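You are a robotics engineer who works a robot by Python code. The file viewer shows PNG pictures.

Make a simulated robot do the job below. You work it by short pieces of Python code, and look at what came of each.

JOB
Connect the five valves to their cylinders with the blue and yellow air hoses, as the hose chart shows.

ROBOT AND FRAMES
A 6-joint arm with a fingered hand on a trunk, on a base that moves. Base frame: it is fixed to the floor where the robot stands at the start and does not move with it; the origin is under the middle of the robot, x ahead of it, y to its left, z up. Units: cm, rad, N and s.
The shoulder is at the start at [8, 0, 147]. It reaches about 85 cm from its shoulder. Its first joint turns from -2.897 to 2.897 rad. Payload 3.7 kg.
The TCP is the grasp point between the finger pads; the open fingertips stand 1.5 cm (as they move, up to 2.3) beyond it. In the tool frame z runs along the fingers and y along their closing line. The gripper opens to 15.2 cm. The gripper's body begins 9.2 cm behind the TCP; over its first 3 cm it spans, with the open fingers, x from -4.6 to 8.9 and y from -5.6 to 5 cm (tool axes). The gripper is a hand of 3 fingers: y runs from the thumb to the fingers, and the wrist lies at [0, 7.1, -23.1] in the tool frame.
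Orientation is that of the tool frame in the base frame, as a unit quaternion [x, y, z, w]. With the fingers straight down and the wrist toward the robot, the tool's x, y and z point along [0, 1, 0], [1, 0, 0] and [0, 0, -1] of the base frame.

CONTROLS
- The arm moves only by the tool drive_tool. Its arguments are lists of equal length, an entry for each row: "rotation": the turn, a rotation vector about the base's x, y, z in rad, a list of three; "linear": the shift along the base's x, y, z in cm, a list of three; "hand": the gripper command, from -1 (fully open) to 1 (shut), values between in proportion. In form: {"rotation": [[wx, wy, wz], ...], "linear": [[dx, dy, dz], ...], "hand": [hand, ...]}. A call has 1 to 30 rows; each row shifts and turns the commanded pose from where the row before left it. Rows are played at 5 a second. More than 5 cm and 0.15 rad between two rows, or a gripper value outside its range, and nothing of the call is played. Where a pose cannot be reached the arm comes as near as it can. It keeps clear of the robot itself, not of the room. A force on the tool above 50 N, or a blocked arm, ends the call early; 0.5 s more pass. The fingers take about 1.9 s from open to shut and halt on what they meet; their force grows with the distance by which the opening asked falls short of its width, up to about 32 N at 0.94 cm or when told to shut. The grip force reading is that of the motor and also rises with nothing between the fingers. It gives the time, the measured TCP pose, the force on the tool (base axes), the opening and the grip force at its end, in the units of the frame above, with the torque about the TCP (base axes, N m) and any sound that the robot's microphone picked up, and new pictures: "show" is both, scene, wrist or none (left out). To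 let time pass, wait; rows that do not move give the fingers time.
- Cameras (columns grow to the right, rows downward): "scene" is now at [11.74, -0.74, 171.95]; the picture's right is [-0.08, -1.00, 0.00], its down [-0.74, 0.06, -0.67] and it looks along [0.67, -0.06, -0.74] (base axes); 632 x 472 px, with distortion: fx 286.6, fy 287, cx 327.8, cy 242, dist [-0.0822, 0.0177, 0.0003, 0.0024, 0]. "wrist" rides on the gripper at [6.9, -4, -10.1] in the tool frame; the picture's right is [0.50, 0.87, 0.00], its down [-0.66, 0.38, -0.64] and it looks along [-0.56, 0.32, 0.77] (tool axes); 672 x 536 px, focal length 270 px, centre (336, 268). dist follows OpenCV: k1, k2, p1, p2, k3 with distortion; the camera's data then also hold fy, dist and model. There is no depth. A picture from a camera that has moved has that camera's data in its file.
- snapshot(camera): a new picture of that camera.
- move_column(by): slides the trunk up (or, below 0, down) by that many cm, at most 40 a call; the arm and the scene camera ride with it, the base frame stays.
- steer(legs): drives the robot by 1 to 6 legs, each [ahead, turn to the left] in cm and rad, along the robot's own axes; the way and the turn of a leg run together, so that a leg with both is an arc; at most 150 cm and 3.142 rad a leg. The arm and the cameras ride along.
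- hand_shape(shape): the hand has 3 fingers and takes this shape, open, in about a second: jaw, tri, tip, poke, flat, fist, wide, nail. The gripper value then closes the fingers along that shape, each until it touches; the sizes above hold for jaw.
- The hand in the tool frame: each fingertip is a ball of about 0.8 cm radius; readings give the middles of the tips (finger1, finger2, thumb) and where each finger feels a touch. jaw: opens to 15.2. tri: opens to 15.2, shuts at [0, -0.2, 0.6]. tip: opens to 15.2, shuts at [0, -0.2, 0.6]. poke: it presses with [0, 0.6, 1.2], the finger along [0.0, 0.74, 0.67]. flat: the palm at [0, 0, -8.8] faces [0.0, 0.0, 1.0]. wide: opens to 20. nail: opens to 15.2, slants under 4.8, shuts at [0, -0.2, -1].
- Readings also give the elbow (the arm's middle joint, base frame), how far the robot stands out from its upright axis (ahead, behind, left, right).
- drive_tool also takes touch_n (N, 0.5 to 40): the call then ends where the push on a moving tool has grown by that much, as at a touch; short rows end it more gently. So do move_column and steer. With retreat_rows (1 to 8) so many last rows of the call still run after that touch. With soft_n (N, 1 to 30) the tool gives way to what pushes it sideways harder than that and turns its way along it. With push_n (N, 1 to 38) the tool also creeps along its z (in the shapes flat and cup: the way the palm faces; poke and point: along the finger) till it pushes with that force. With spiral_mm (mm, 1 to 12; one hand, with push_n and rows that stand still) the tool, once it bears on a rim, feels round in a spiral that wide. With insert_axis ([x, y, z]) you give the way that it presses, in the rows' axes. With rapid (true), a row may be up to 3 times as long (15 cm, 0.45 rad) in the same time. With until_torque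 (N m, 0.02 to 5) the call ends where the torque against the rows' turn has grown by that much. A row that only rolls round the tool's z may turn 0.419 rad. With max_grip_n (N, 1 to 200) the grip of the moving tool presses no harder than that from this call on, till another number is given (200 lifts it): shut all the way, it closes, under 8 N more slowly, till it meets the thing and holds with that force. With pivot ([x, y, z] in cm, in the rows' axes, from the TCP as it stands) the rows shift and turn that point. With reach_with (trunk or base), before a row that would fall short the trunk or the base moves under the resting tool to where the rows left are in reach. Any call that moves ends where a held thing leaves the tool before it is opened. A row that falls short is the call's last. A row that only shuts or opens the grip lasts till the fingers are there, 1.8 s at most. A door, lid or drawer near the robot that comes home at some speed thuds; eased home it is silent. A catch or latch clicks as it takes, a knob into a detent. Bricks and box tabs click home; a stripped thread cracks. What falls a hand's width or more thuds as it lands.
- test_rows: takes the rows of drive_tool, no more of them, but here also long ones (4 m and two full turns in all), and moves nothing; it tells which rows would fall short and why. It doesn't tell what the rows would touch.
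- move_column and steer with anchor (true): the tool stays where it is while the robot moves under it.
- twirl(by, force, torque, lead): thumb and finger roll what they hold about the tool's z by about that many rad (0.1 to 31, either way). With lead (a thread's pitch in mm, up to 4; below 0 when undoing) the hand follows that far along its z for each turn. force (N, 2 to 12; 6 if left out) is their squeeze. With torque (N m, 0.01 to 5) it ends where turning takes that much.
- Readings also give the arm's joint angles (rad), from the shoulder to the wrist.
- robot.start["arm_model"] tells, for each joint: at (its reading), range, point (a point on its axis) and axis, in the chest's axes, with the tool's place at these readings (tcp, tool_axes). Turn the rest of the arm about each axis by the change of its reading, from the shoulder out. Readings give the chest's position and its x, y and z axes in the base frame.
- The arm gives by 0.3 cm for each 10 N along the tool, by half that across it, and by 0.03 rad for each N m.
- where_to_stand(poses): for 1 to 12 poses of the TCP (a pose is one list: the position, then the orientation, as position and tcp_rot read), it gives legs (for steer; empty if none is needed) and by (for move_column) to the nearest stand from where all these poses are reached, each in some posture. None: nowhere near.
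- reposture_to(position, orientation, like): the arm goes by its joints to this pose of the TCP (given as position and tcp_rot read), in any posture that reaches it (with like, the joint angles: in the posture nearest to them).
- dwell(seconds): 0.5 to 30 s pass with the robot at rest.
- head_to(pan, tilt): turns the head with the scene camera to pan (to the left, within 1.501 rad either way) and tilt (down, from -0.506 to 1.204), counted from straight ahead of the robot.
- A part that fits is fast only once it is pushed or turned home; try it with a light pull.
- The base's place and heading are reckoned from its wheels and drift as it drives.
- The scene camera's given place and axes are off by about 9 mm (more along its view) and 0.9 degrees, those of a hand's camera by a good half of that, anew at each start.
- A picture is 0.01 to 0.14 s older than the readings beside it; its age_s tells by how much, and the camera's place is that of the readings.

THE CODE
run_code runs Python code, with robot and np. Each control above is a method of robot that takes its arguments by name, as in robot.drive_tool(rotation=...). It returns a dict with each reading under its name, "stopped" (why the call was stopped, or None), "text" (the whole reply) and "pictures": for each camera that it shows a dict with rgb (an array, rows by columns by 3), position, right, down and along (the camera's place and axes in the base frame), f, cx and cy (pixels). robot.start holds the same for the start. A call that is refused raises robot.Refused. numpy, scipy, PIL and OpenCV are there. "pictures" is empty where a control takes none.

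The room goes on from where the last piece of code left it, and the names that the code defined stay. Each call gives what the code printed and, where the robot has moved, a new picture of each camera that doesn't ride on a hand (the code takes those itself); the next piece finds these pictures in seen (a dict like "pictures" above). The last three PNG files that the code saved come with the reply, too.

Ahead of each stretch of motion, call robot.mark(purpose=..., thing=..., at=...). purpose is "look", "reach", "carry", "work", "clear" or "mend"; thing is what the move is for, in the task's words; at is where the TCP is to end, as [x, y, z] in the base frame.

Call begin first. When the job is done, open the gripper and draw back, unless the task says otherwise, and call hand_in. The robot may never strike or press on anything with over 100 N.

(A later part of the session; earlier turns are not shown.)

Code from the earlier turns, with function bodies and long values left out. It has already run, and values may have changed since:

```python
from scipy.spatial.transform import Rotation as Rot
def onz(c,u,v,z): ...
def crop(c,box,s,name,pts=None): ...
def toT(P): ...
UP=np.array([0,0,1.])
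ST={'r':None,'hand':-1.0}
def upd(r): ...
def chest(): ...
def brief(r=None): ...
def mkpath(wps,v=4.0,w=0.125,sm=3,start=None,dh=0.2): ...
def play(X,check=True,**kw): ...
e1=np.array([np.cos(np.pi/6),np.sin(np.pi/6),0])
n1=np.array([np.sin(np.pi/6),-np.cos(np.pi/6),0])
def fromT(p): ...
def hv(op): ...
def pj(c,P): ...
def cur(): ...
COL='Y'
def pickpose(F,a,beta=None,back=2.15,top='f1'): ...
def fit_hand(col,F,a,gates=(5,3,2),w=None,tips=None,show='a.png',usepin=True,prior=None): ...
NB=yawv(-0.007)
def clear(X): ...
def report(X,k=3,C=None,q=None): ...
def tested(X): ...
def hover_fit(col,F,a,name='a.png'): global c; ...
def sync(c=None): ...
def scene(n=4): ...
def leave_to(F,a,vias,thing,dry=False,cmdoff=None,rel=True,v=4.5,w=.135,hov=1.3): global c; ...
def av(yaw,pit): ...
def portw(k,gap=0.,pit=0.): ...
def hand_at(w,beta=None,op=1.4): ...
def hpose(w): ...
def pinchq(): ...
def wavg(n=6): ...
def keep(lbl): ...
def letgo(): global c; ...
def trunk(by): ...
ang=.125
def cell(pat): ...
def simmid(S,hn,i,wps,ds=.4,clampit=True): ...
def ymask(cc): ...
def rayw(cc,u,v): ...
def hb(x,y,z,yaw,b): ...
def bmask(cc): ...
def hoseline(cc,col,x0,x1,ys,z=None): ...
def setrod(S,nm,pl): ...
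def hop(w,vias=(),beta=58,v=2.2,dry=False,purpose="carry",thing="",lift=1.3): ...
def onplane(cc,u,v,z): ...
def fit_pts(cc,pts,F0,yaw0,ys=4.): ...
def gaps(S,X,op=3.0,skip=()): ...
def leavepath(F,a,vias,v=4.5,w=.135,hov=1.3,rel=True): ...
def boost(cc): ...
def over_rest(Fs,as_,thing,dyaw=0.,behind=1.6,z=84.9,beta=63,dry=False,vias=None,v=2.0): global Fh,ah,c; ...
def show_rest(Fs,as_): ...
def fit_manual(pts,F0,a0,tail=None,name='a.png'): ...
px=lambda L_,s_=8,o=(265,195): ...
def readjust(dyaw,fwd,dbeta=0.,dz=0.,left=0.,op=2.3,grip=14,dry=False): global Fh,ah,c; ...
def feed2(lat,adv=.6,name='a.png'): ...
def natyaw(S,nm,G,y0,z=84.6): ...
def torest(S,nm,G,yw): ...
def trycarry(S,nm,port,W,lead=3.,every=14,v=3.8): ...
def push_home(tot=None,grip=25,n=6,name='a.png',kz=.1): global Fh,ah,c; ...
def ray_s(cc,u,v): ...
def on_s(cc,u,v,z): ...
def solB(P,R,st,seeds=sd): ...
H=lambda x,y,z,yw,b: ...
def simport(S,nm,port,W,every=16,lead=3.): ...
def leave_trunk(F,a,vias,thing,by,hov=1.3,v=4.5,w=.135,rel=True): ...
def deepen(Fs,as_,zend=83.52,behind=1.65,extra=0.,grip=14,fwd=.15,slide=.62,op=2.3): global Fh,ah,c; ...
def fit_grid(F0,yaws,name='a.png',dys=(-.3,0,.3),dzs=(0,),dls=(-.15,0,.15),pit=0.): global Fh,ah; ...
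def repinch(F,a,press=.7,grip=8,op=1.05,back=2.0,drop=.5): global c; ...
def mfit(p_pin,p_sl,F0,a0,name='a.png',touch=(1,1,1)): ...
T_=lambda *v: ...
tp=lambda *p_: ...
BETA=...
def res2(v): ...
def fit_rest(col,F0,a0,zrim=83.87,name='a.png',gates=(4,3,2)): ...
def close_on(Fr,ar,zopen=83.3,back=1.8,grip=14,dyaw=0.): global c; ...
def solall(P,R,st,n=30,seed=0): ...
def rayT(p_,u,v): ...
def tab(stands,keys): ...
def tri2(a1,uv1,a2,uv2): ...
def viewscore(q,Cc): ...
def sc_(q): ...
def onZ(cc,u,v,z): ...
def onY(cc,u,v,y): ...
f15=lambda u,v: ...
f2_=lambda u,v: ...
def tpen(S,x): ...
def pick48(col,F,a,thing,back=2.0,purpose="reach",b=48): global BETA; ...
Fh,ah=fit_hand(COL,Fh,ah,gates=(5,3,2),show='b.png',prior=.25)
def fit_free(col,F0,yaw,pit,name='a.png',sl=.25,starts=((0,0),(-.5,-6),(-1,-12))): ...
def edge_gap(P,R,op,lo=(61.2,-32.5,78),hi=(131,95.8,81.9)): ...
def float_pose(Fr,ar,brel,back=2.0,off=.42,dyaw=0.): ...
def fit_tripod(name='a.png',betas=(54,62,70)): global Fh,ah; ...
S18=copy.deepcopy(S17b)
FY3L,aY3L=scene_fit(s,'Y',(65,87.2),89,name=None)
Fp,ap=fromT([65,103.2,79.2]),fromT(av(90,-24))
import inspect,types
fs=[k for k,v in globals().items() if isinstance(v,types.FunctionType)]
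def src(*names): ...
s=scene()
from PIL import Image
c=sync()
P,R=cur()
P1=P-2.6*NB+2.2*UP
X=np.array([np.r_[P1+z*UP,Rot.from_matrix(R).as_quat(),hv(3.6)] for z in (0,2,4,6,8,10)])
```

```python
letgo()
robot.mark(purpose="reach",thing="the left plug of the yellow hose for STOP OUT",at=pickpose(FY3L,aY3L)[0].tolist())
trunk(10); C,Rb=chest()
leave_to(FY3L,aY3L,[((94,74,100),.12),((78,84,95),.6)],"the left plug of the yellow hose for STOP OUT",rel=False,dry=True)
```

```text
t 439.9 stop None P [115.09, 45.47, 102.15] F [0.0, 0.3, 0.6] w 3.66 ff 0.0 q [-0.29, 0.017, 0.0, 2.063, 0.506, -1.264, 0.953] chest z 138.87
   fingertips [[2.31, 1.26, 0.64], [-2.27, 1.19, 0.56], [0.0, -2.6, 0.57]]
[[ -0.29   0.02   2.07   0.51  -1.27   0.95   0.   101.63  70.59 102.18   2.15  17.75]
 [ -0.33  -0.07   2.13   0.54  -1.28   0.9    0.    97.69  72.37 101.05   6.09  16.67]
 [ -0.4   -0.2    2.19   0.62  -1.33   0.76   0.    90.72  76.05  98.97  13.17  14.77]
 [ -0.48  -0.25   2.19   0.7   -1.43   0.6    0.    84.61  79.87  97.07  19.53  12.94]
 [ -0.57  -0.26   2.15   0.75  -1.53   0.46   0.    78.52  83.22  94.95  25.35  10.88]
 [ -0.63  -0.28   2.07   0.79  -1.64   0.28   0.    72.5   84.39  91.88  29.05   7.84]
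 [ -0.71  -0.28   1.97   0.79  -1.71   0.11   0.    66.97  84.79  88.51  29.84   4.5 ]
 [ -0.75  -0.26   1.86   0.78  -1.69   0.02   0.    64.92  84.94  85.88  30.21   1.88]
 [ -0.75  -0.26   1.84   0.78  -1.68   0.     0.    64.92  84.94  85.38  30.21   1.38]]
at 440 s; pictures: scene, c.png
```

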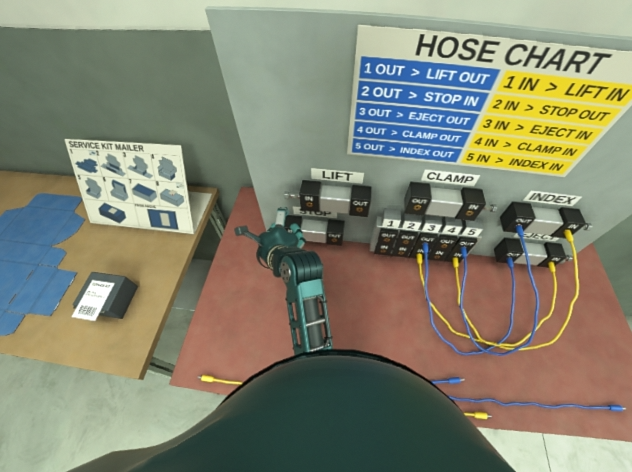

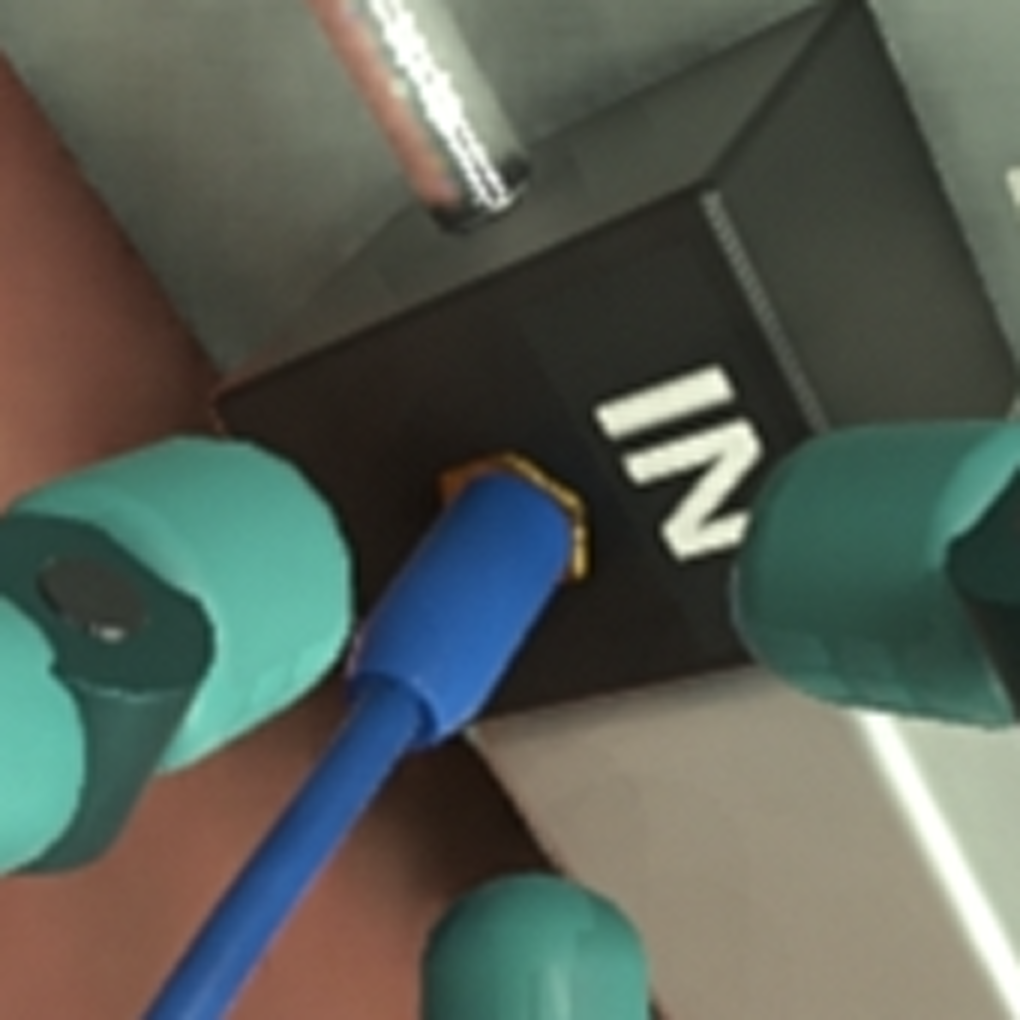

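```python
def with_beta(b,f,*a,**k):
    global BETA
    B0_=BETA; BETA=np.radians(b)
    try: return f(*a,**k)
    finally: BETA=B0_
with_beta(48,leave_to,FY3L,aY3L,[((94,74,100),.12),((78,84,95),.6)],"the left plug of the yellow hose for STOP OUT",rel=False)
F,a=hover_fit('Y',FY3L,aY3L)
```

```text
t 443.3 stop None P [82.79, 68.03, 85.29] F [0.4, 0.3, 0.7] w 2.71 ff 0.0 q [-0.806, -0.218, 0.0, 1.873, 0.721, -1.752, 0.152] chest z 138.87
   fingertips [[1.94, 1.0, 0.66], [-1.88, 1.07, 0.62], [0.04, -2.09, 0.59]]
   joints allow a turn about the tool's z of [2.618, -3.316]
plug [64.63 87.37 82.56] [0.02 1.   0.  ] 0.63 127
at 443 s; pictures: scene, a.png
```

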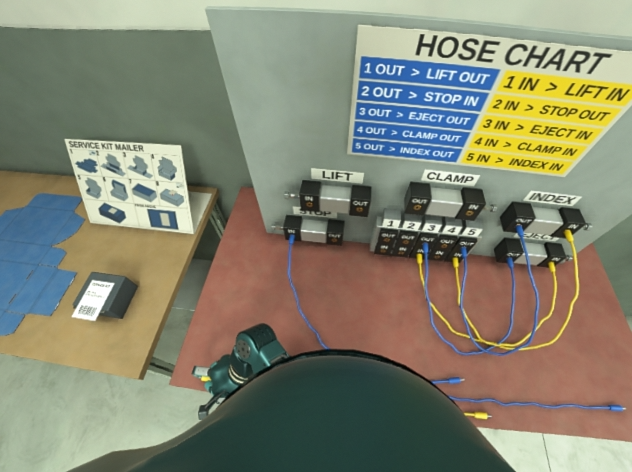

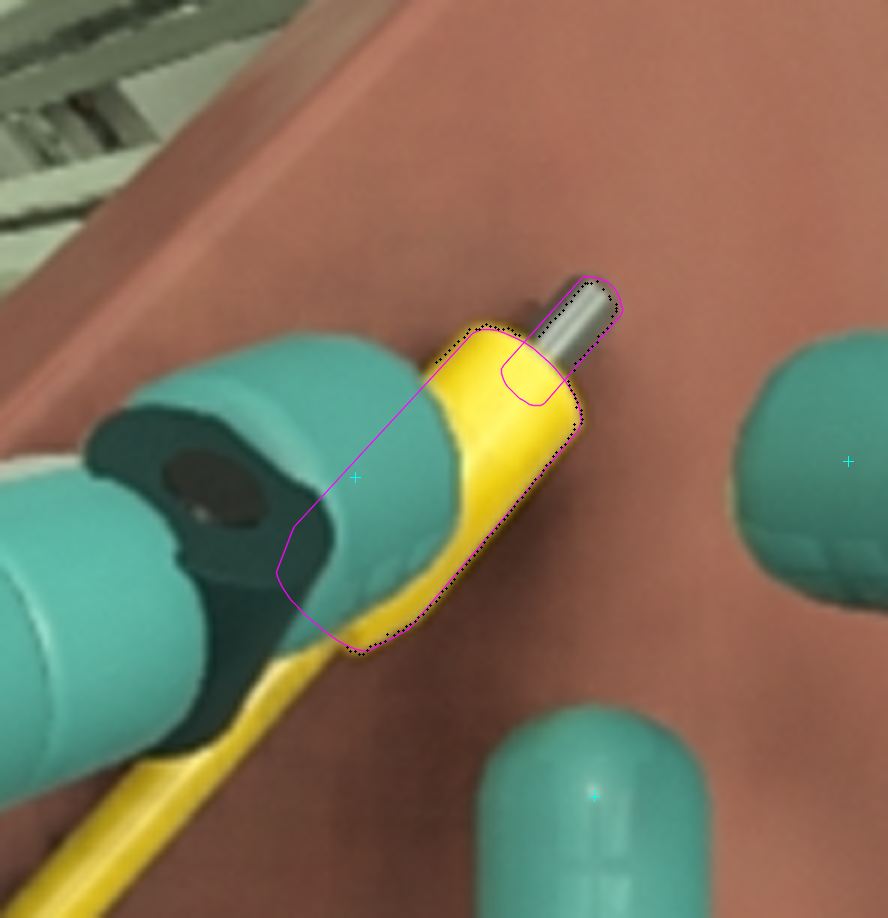

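```python
pick48('Y',F,a,"the left plug of the yellow hose for STOP OUT",back=2.0)
Image.fromarray(c['rgb']).save('w.png')
```

```text
t 445.3 stop None P [82.31, 68.48, 83.78] F [-2.0, 1.0, 8.2] w 1.87 ff 7.6 q [-0.829, -0.213, 0.0, 1.801, 0.723, -1.689, 0.11] chest z 138.88
   mean force [-1.87, -0.19, 8.19]
   fingertips [[0.6, 0.32, 0.16], [-1.3, 0.77, 0.51], [0.04, -1.35, 0.35]]
   touch [[0.31, 0.19, 0.95], [-1.11, 0.2, 0.56], [-0.35, -1.24, 0.83]]
   joints allow a turn about the tool's z of [2.618, -3.142]
tips [[64.52, 86.0, 84.25], [65.84, 85.3, 82.95], [63.34, 85.29, 83.14]]
inhand F [0.32 0.27 2.26] a [0.54 0.34 0.77] beta 50.2 lat -1.1 d [1.55 1.3  1.29] back [1.45 2.06 2.17] n 50 20 rms 0.27
d23 2.51 offset(touch) -0.32 offset(fit) -0.32 top 0.68 True
at 445 s; pictures: scene, c.png, w.png
```

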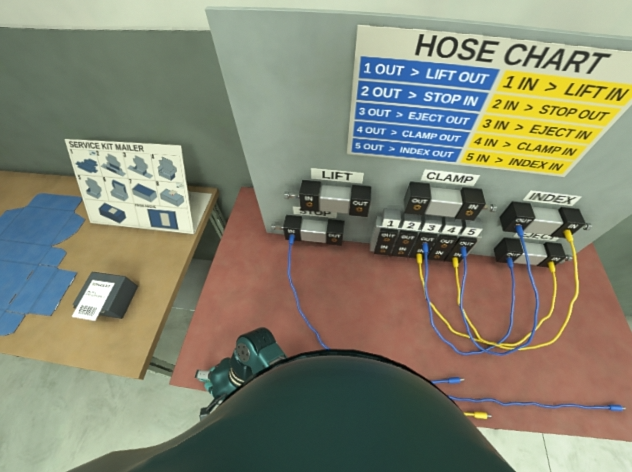

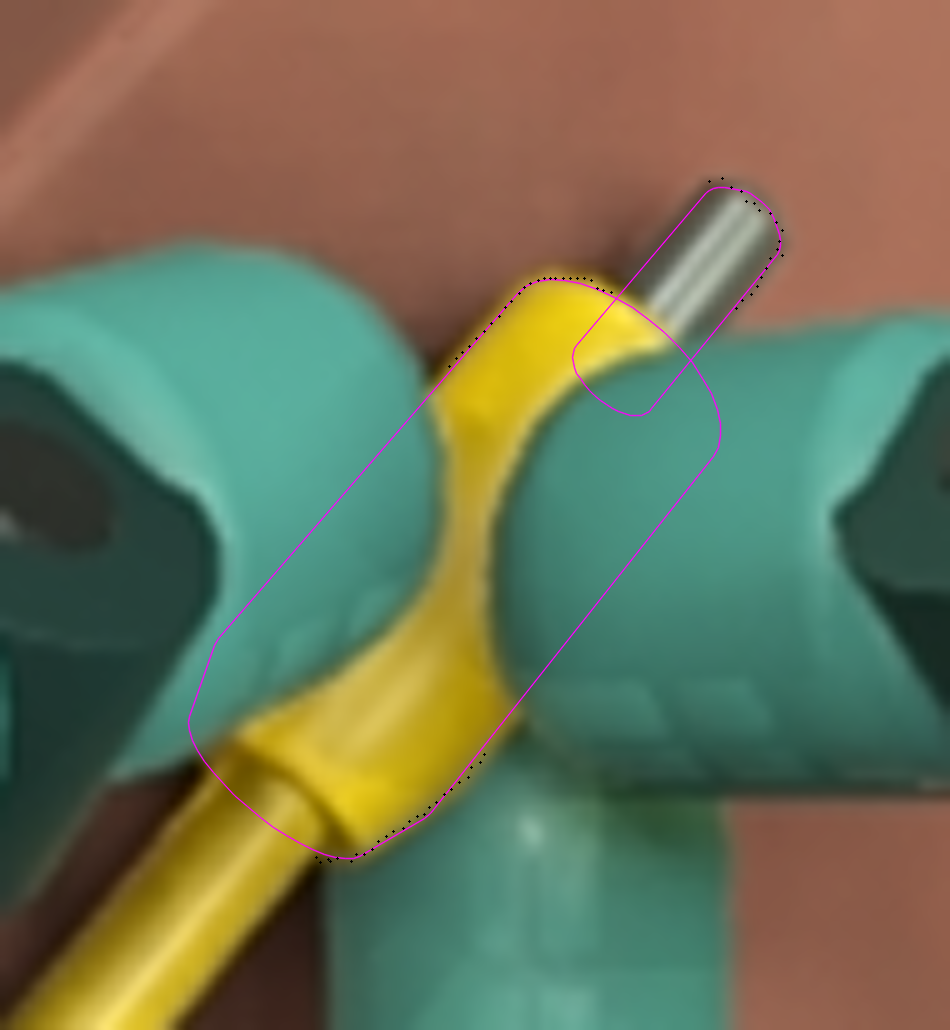

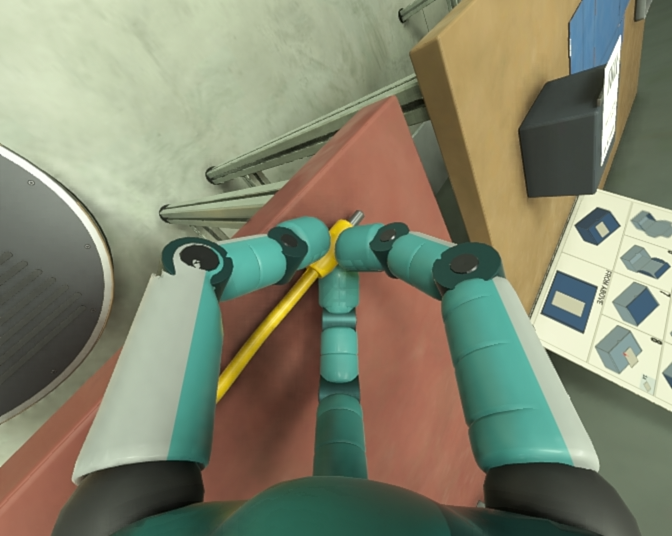

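```python
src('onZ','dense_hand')
for nm,px_,z in (('corner',(393,97),81.9),('left edge',(445,235),81.9),('front edge',(255,219),81.9),('front edge2',(110,357),81.9),('nb corner',(435,35),79.8),('nb edge',(505,250),79.8)):
    print(nm,toT(onz(c,px_,z)).round(1))
for y,z,p in ((101.2,80.4,-17),(102.2,79.85,-20),(103.2,79.2,-24)):
    for x in (63.5,65):
        print(x,y,[edge_gap(*float_pose(fromT([x,y,z]),fromT(av(90,p)),b),2.5) for b in (48,52,56,60)])
```

```text
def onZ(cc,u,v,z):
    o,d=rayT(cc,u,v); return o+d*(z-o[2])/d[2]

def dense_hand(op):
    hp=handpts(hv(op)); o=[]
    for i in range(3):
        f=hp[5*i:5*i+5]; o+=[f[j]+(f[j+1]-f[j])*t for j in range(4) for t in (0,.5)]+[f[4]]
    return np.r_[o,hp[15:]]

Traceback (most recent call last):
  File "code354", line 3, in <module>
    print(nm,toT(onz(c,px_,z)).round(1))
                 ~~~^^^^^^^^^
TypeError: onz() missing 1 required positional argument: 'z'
at 445 s; pictures: none, as the robot has not moved
```

```python
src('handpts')
for nm,px_,z in (('corner',(393,97),81.9),('left edge',(445,235),81.9),('front edge',(255,219),81.9),('front edge2',(110,357),81.9),('nb corner',(435,35),79.8),('nb edge',(505,250),79.8)):
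    print(nm,onZ(c,*px_,z).round(1))
for y,z,p in ((101.2,80.4,-17),(102.2,79.85,-20),(103.2,79.2,-24)):
    for x in (63.5,65):
        print(x,y,[edge_gap(*float_pose(fromT([x,y,z]),fromT(av(90,p)),b),2.5) for b in (48,52,56,60)])
```

```text
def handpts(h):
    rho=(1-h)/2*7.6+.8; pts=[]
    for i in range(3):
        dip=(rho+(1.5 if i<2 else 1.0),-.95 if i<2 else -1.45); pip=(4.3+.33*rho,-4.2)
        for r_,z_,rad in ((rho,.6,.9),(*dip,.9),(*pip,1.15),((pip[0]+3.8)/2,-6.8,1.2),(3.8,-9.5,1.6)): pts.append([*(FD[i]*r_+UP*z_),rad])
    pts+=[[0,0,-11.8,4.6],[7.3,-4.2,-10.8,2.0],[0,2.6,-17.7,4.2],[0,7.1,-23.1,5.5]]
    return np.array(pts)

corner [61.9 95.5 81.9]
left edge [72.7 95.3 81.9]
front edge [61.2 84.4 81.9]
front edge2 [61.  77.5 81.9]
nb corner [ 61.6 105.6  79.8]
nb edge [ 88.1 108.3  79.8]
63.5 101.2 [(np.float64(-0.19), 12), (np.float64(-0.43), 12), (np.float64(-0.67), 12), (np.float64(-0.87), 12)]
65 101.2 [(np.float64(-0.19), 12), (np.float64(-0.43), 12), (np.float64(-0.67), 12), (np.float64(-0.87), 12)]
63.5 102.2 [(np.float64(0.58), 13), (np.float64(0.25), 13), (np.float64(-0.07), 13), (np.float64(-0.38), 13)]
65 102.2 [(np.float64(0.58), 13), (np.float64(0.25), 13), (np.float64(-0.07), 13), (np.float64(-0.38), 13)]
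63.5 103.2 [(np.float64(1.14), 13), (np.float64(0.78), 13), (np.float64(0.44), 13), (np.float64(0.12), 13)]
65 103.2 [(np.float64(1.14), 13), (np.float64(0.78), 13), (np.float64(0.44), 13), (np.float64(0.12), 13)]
at 445 s; pictures: none, as the robot has not moved
```

```python
LO,HI=(61.1,-32.5,78),(131,95.5,81.9)
P,R=cur()
W=[(P+1.3*UP,R,None,.7),(*hpose((64.7,96.5,84.1,90,0)),None,3.),(*hpose((64.8,100.7,82.9,90,-7)),None,2.),(*hpose((64.8,101.25,80.1,90,-23)),None,1.)]
X=mkpath(W,w=.1,start=(P-.3*UP,R))
report(X,1)
print([edge_gap(x[:3],Rot.from_quat(x[3:7]).as_matrix(),1.87,LO,HI)[0] for x in X])
print([edge_gap(x[:3],Rot.from_quat(x[3:7]).as_matrix(),1.87,(61.5,105.6,76),(131,150,79.8))[0] for x in X[-6:]])
Fp,ap=fromT([64.8,103.1,79.3]),fromT(av(90,-23))
for b in (50,53,56):
    for bk in (2.0,2.2):
        Pg,Rg=float_pose(Fp,ap,b,back=bk); print(b,bk,edge_gap(Pg,Rg,2.5,LO,HI),edge_gap(Pg,Rg,2.5,(61.5,105.6,76),(131,150,79.8)),solB(Pg,Rg,(47.1,53.9,138.9)))
```

```text
[[ -0.83  -0.21   1.79   0.72  -1.68   0.1    0.    64.53  85.43  83.54  30.29  -0.15]
 [ -0.83  -0.21   1.8    0.72  -1.69   0.11   0.    64.53  85.43  83.76  30.29   0.06]
 [ -0.83  -0.22   1.82   0.72  -1.7    0.12   0.    64.53  85.43  84.2   30.29   0.5 ]
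 [ -0.84  -0.21   1.83   0.73  -1.71   0.14   0.    64.54  85.95  84.74  30.24   1.04]
 [ -0.88  -0.17   1.81   0.73  -1.69   0.17   0.    64.56  87.41  85.06  30.13   1.36]
 [ -0.93  -0.12   1.76   0.74  -1.66   0.21   0.    64.59  89.8   85.18  29.94   1.47]
 [ -0.98  -0.05   1.68   0.75  -1.63   0.23   0.    64.63  92.61  85.2   29.71   1.49]
 [ -1.03   0.02   1.6    0.75  -1.6    0.25   0.    64.67  95.21  85.11  29.52   1.4 ]
 [ -1.07   0.09   1.52   0.73  -1.58   0.29   0.    64.71  97.48  84.85  29.4    1.14]
 [ -1.1    0.17   1.43   0.71  -1.58   0.33   0.    64.75  99.3   84.39  29.34   0.68]
 [ -1.13   0.24   1.34   0.68  -1.59   0.38   0.    64.77 100.48  83.73  29.31   0.02]
 [ -1.15   0.3    1.25   0.65  -1.61   0.42   0.    64.78 101.16  82.94  29.3   -0.77]
 [ -1.17   0.37   1.14   0.62  -1.63   0.46   0.    64.78 101.42  82.04  29.3   -1.65]
 [ -1.19   0.42   1.06   0.6   -1.64   0.49   0.    64.78 101.6   81.44  29.3   -2.23]
 [ -1.19   0.45   1.01   0.59  -1.64   0.49   0.    64.78 101.69  81.14  29.3   -2.52]
 [ -1.19   0.45   1.01   0.59  -1.64   0.49   0.    64.78 101.69  81.14  29.3   -2.52]]
[np.float64(-0.31), np.float64(-0.09), np.float64(0.35), np.float64(0.88), np.float64(1.21), np.float64(1.32), np.float64(1.33), np.float64(1.24), np.float64(1.45), np.float64(1.84), np.float64(1.94), np.float64(1.94), np.float64(1.7), np.float64(1.63), np.float64(1.63)]
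[np.float64(6.23), np.float64(4.86), np.float64(3.68), np.float64(2.67), np.float64(2.04), np.float64(1.74)]
50 2.0 (np.float64(1.07), 13) (np.float64(1.45), 0) [-1.2   0.44  1.    0.57 -1.61  0.5 ]
50 2.2 (np.float64(0.97), 13) (np.float64(1.65), 0) [-1.19  0.43  1.02  0.57 -1.62  0.5 ]
53 2.0 (np.float64(0.81), 13) (np.float64(1.57), 0) [-1.19  0.4   1.05  0.59 -1.59  0.47]
53 2.2 (np.float64(0.7), 13) (np.float64(1.77), 0) [-1.18  0.39  1.07  0.59 -1.59  0.47]
56 2.0 (np.float64(0.56), 13) (np.float64(1.7), 0) [-1.17  0.36  1.09  0.61 -1.56  0.44]
56 2.2 (np.float64(0.44), 13) (np.float64(1.9), 0) [-1.17  0.36  1.11  0.61 -1.56  0.44]
at 445 s; pictures: none, as the robot has not moved
```

```python
robot.mark(purpose="carry",thing="the yellow plug for STOP OUT, past the table's edge for a deeper grip",at=X[-1,:3].tolist())
r=play(tested(X)); brief(); c=wavg(4)
Fh,ah=fit_hand(COL,Fh,ah,gates=(5,3,2),show='b.png',prior=.25); pinchq(); P,R=cur(); Fw,aw=P+R@Fh,R@ah; print('world',toT(Fw),ang(toT(aw)))
Image.fromarray(c['rgb']).save('w.png')
```

```text
t 448.6 stop None P [86.44, 84.31, 81.02] F [-0.3, -0.3, -0.2] w 1.54 ff 4.0 q [-1.196, 0.452, 0.0, 0.998, 0.586, -1.634, 0.499] chest z 138.89
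   fingertips [[1.02, 0.57, 0.48], [-1.36, 0.75, 0.61], [-0.04, -1.6, 0.6]]
   touch [None, [-0.92, 0.06, 0.57], [-0.4, -1.02, 0.62]]
   joints allow a turn about the tool's z of [2.094, -3.665]
inhand F [0.17 0.06 2.51] a [0.5  0.28 0.82] beta 55.0 lat 0.2 d [1.97 1.38 1.37] back [1.09 2.12 2.14] n 63 24 rms 0.34
d23 2.7 offset(touch) 0.01 offset(fit) -0.27 top 1.17 False
world [ 64.75 103.    78.87] [ 91.45 -28.25]
at 449 s; pictures: scene, b.png, w.png
```

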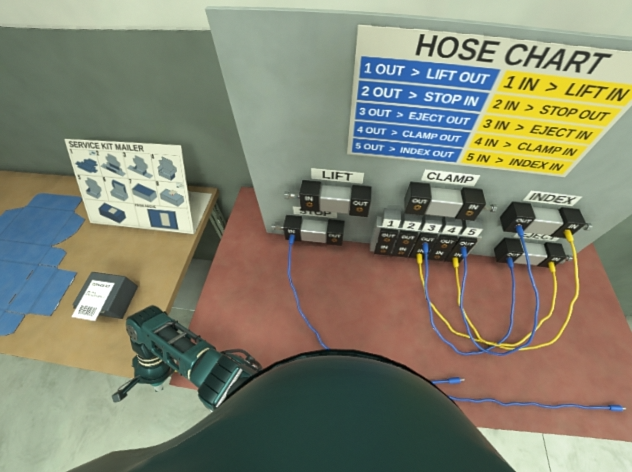

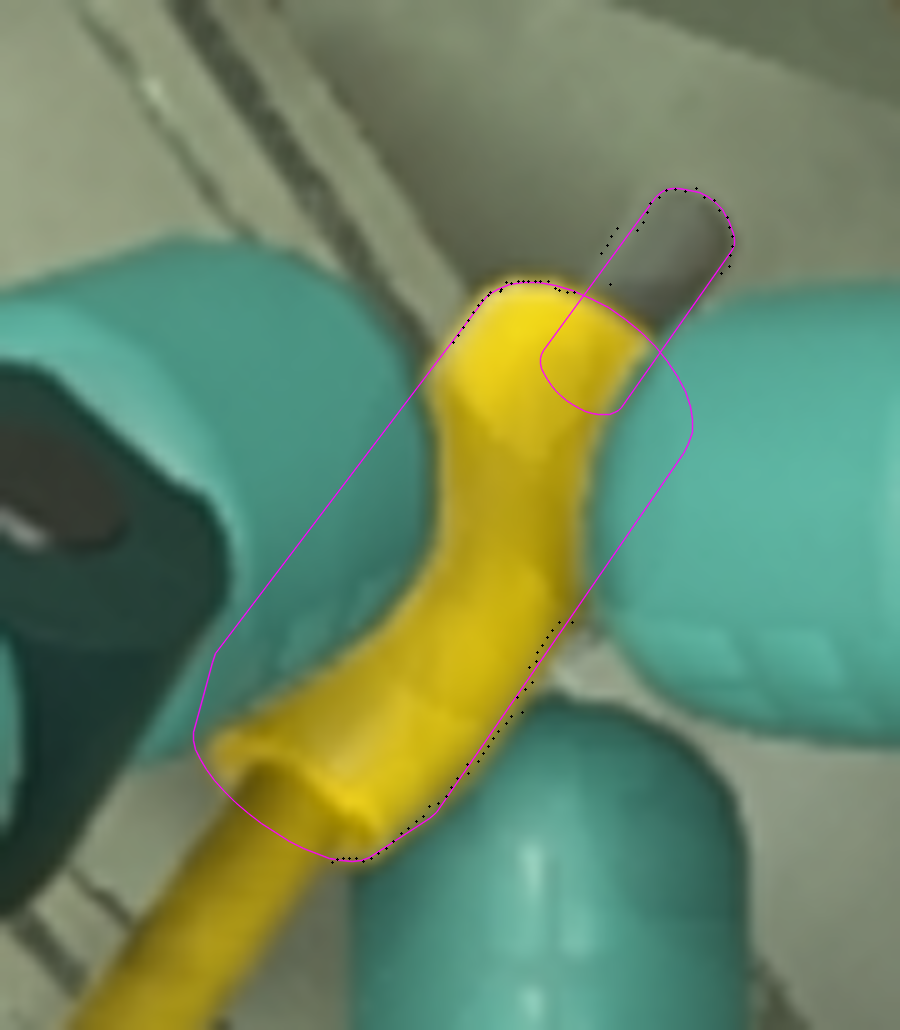

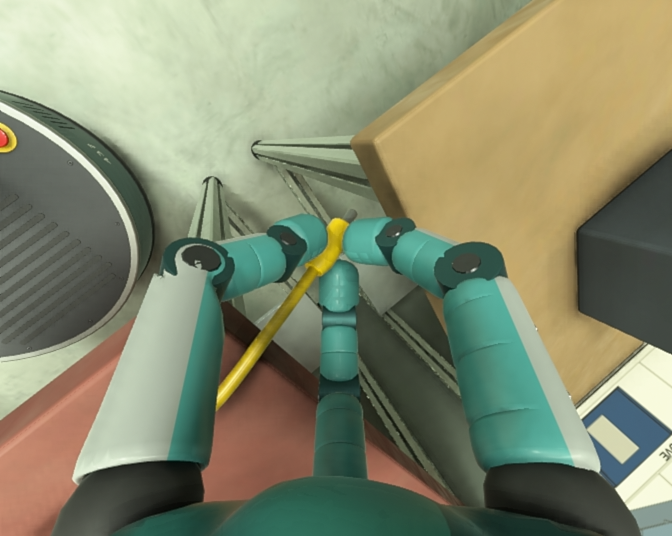

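```python
l_=np.cross(UP,aw); l_/=np.linalg.norm(l_); u_=np.cross(aw,l_)
robot.mark(purpose="reach",thing="the hanging yellow plug for STOP OUT: a deeper grip",at=(P-.5*u_).tolist())
r=upd(robot.drive_tool(rotation=[[0,0,0]]*5,linear=[[0,0,0],(-.2*u_).tolist(),(-.2*u_).tolist(),[0,0,0],[0,0,0]],hand=[hv(2.5)]*5)); ST['hand']=hv(2.5); brief(); c=wavg(4)
Fr,ar=fit_free('Y',Fw,91,-25,sl=.2,starts=((0,0),(.4,3),(-.4,-3)))
print(edge_gap(*cur(),2.5,LO,HI))
```

```text
t 450.5 stop None P [86.23, 84.26, 80.6] F [0.4, 0.1, -0.8] w 2.54 ff 0.1 q [-1.194, 0.449, 0.0, 0.991, 0.586, -1.625, 0.49] chest z 138.89
   mean force [-0.13, -0.12, -0.25]
   fingertips [[1.61, 1.01, 0.61], [-1.68, 0.96, 0.66], [-0.01, -2.11, 0.59]]
   joints allow a turn about the tool's z of [2.094, -3.665]
plug [ 64.96 103.2   78.93] [ 90.33 -30.48] left -0.27 up 0.49 back 2.29 beta 57.3 124 138
(np.float64(1.27), 13)
at 451 s; pictures: scene, a.png
```

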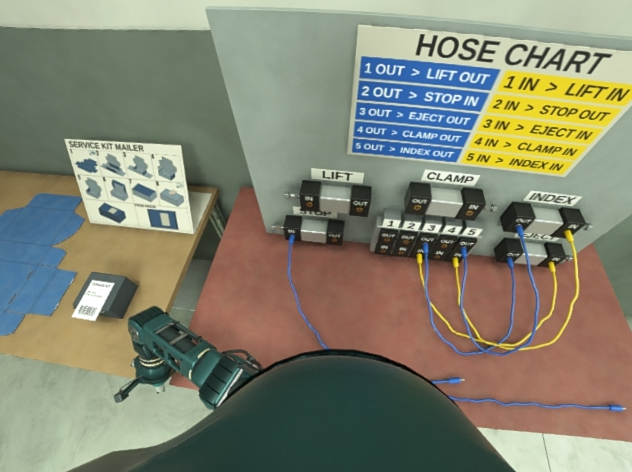

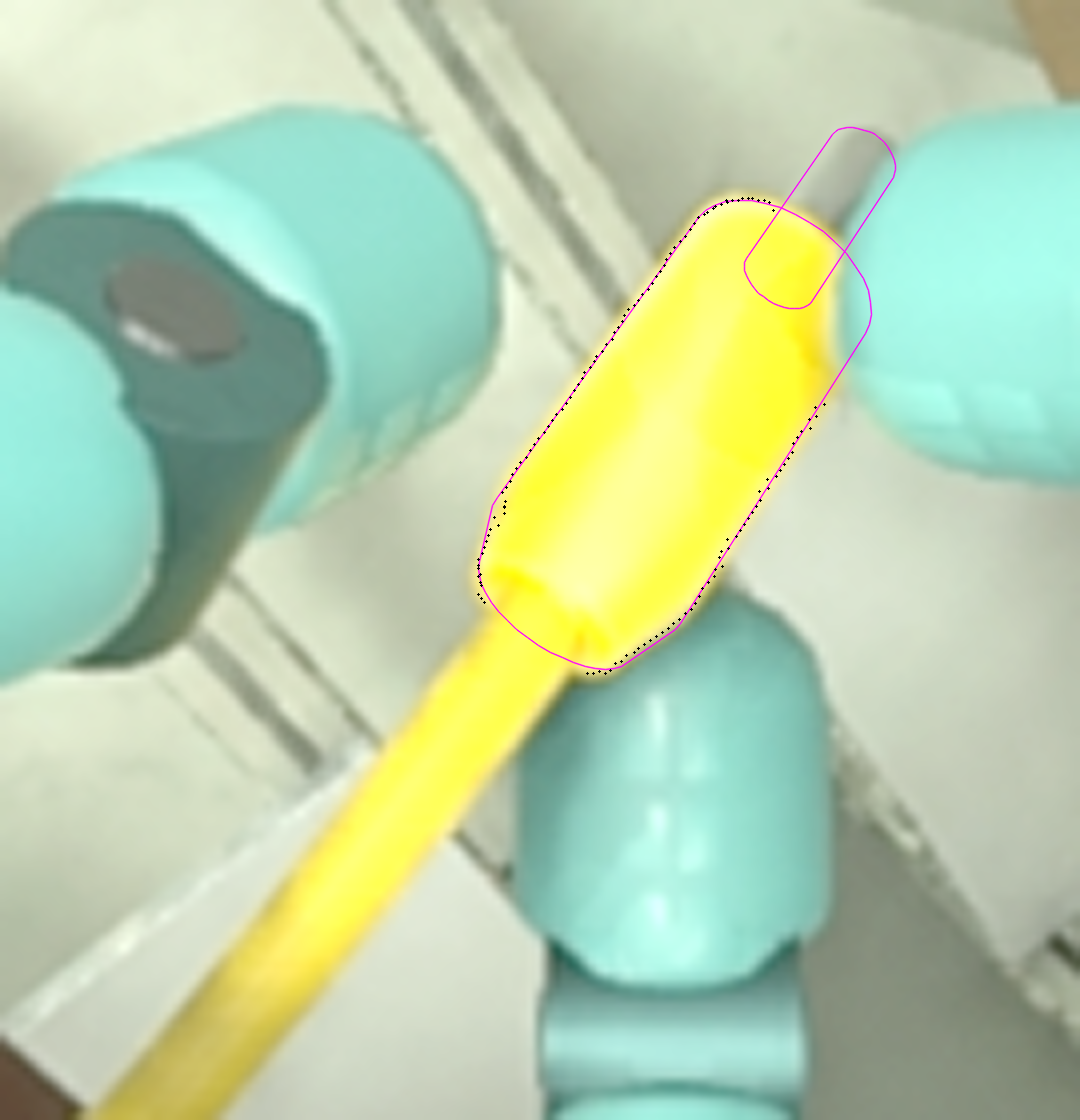

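```python
l_=np.cross(UP,ar); l_/=np.linalg.norm(l_); u_=np.cross(ar,l_)
r=upd(robot.drive_tool(rotation=[[0,0,0]]*5,linear=[(-.16*u_+.15*ar-.17*l_).tolist()]+[[0,0,0]]*4,hand=[ST['hand']]*2+[1.]*3,max_grip_n=14)); ST['hand']=1.; brief(); c=wavg(4)
fit_tripod(); keep('tripod')
```

```text
t 452.5 stop None P [86.49, 84.18, 80.46] F [0.7, -0.6, 0.0] w 1.37 ff 14.5 q [-1.19, 0.456, 0.0, 0.97, 0.585, -1.614, 0.48] chest z 138.89
   mean force [0.03, -0.09, -0.02]
   fingertips [[1.09, 0.73, 0.44], [-1.06, 0.52, 0.5], [0.01, -1.4, 0.49]]
   touch [[0.68, 0.45, 0.71], [-0.65, 0.35, 0.41], [0.03, -0.81, 0.4]]
   joints allow a turn about the tool's z of [2.094, -3.665]
inhand F [0.5  0.25 1.96] a [0.29 0.23 0.93] beta 68.4 lat -2.9 d [1.27 1.25 1.25] back [1.13 1.75 1.88] n 70 15 rms 0.31
d23 2.2 offset(touch) 0.3 offset(fit) 0.61 top 1.31 True
world [ 64.94 102.99  78.97] [ 87.67 -41.57]
at 453 s; pictures: scene, a.png
```

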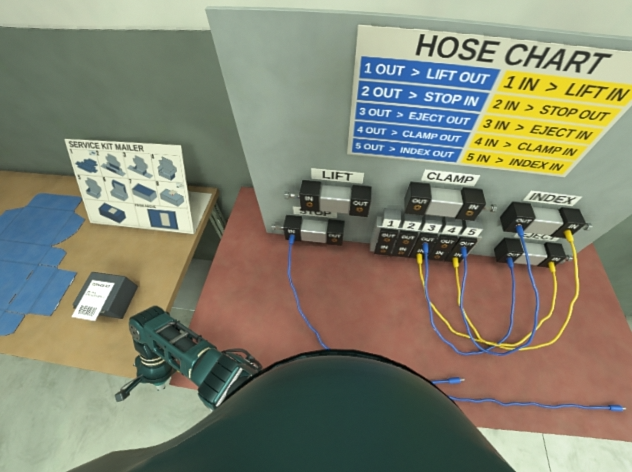

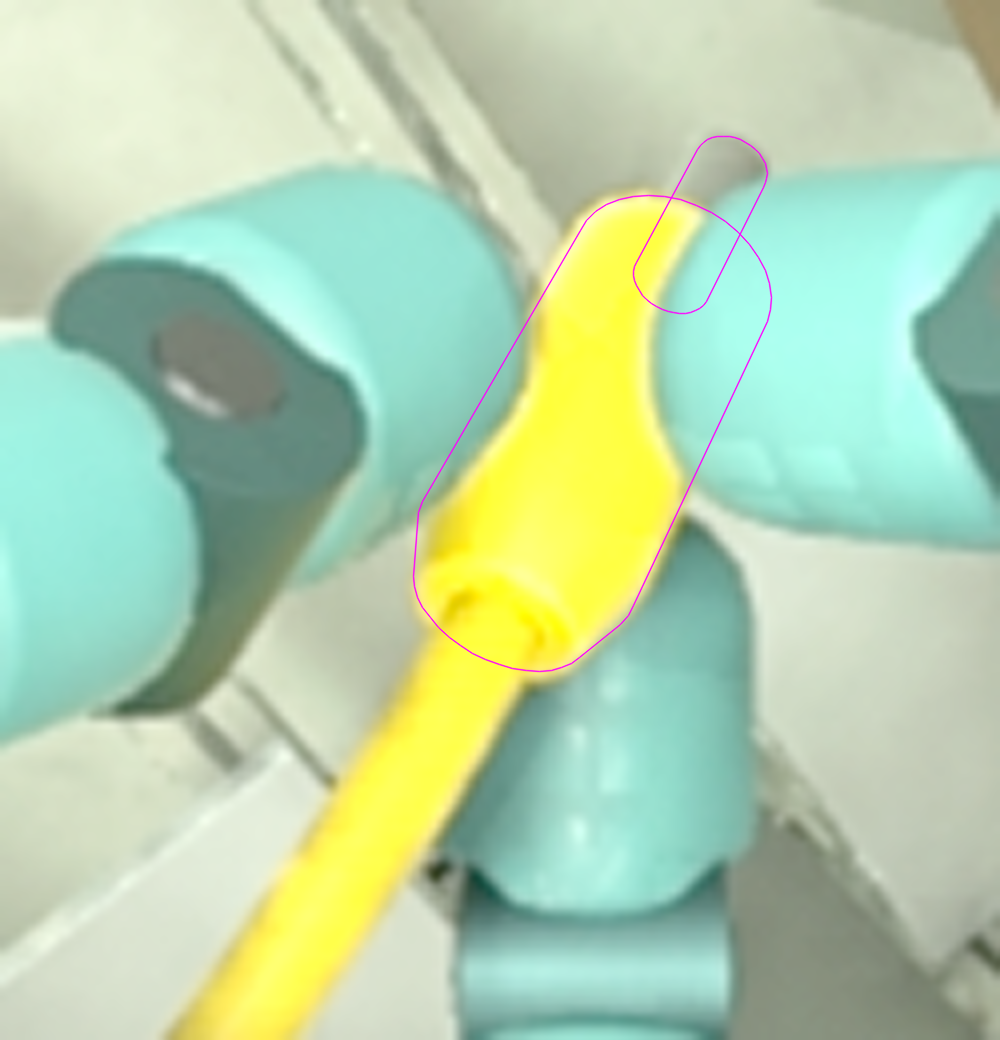

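```python
import copy
print(S18.names, list(S18.fix.keys())[:40] if hasattr(S18.fix,'keys') else S18.fix)
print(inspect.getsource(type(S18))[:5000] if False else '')
print(cell('class ')[-1][1][:5000])
print({k+e:np.r_[S18.pose(k+e)[0],ang(S18.pose(k+e)[1])[0]].round(0).tolist() for k in S18.names for e in 'LR'})
S18.draw('a.png')
s=scene(); crop(s,(140,190,632,440),3,'b.png',pj(s,np.array([fromT(p_) for p_ in S18.x])))
```

```text
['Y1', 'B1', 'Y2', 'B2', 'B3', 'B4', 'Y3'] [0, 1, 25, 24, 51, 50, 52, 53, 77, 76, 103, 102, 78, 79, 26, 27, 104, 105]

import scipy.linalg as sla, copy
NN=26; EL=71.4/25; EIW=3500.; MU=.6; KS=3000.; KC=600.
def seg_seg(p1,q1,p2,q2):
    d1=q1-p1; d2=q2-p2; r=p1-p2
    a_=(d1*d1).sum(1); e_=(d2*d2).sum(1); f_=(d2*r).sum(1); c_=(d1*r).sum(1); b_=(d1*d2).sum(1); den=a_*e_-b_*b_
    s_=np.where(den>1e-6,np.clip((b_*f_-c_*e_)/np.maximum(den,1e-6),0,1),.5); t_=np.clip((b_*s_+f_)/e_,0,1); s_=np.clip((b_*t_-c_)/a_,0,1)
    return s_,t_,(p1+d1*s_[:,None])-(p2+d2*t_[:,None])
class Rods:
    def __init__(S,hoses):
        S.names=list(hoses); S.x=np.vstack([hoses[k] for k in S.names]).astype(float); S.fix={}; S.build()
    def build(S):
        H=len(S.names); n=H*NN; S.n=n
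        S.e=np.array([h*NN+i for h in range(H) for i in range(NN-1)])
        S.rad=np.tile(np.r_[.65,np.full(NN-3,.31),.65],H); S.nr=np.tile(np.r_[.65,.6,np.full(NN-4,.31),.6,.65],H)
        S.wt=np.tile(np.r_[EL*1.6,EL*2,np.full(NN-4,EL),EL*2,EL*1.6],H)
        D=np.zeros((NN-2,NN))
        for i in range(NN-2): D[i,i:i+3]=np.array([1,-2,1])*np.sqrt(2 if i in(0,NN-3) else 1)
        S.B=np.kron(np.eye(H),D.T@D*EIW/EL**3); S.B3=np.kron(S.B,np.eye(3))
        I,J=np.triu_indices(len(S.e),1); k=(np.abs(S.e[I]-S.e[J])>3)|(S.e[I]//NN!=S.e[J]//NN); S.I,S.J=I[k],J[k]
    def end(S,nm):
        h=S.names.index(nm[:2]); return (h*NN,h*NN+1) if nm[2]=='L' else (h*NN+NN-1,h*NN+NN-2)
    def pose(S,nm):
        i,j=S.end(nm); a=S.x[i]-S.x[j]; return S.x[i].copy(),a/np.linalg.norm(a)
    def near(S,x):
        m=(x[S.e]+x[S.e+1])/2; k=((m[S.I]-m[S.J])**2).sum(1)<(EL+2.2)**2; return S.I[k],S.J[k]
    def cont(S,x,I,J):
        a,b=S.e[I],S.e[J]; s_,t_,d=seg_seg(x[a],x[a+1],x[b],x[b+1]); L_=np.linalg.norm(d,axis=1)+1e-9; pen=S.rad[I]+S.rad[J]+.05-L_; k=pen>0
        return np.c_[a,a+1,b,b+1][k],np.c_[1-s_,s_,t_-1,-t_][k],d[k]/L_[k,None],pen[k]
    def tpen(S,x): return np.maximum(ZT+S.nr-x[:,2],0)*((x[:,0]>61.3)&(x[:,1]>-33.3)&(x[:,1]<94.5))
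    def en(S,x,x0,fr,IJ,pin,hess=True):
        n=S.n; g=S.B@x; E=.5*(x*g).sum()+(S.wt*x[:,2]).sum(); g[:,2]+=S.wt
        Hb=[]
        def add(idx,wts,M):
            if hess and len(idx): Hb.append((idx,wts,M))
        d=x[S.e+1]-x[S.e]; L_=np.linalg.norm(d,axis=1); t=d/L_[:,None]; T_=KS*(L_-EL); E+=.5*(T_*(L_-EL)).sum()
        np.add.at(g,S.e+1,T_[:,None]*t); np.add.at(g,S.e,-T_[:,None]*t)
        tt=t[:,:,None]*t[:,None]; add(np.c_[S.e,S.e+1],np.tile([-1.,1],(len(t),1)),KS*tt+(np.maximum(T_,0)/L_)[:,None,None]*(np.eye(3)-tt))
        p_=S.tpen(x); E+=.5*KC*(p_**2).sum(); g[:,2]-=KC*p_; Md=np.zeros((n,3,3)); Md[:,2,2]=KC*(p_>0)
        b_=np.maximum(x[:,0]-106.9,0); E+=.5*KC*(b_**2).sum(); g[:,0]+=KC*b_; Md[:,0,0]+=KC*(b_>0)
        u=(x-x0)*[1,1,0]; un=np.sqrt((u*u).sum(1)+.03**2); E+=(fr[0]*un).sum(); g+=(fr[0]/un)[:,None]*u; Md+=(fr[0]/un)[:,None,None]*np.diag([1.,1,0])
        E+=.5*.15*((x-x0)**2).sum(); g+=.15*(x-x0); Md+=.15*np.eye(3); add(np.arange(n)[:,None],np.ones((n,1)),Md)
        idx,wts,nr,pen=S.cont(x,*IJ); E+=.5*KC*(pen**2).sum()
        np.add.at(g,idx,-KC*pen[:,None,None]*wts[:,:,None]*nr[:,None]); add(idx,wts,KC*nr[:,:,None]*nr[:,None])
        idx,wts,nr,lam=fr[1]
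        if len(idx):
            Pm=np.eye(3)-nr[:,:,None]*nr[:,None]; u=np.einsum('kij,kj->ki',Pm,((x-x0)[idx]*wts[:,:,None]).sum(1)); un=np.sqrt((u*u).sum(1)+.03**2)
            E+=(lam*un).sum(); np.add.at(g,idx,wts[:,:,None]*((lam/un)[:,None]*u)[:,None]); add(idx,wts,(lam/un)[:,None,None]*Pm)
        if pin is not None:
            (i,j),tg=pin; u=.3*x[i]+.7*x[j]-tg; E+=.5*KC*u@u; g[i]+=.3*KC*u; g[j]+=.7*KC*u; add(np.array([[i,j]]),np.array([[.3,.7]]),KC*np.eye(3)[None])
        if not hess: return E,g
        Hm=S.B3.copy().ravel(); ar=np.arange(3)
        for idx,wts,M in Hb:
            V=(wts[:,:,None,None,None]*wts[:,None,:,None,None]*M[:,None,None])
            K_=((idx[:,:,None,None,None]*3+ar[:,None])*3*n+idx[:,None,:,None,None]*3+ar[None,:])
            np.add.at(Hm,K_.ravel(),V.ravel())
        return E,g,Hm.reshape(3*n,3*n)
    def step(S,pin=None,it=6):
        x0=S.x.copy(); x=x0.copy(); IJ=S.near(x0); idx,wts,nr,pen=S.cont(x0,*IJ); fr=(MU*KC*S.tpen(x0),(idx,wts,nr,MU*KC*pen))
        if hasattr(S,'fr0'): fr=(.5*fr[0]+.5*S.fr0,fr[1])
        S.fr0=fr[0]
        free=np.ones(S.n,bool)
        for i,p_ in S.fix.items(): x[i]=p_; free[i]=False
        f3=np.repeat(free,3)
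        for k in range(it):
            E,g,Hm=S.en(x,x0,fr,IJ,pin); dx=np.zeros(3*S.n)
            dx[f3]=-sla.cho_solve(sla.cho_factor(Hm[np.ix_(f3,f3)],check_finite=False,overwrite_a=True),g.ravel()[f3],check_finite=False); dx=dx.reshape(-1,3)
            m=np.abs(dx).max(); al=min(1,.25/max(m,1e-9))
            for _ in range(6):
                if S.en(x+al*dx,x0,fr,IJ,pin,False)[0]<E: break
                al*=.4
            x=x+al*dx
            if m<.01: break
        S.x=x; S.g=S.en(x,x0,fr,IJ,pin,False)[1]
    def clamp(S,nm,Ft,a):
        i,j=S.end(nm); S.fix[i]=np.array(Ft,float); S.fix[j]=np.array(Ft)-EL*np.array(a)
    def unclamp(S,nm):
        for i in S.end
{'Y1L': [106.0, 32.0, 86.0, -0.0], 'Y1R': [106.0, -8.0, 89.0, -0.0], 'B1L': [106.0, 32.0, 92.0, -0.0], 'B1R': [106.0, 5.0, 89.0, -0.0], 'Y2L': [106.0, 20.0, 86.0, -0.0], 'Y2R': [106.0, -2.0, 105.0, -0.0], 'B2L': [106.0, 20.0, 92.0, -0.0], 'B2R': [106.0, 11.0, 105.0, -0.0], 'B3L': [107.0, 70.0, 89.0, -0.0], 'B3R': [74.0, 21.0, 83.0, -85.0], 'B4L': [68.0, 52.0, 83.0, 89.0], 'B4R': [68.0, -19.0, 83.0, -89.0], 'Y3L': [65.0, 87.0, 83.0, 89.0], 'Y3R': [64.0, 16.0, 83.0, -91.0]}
at 453 s; pictures: a.png, b.png
```

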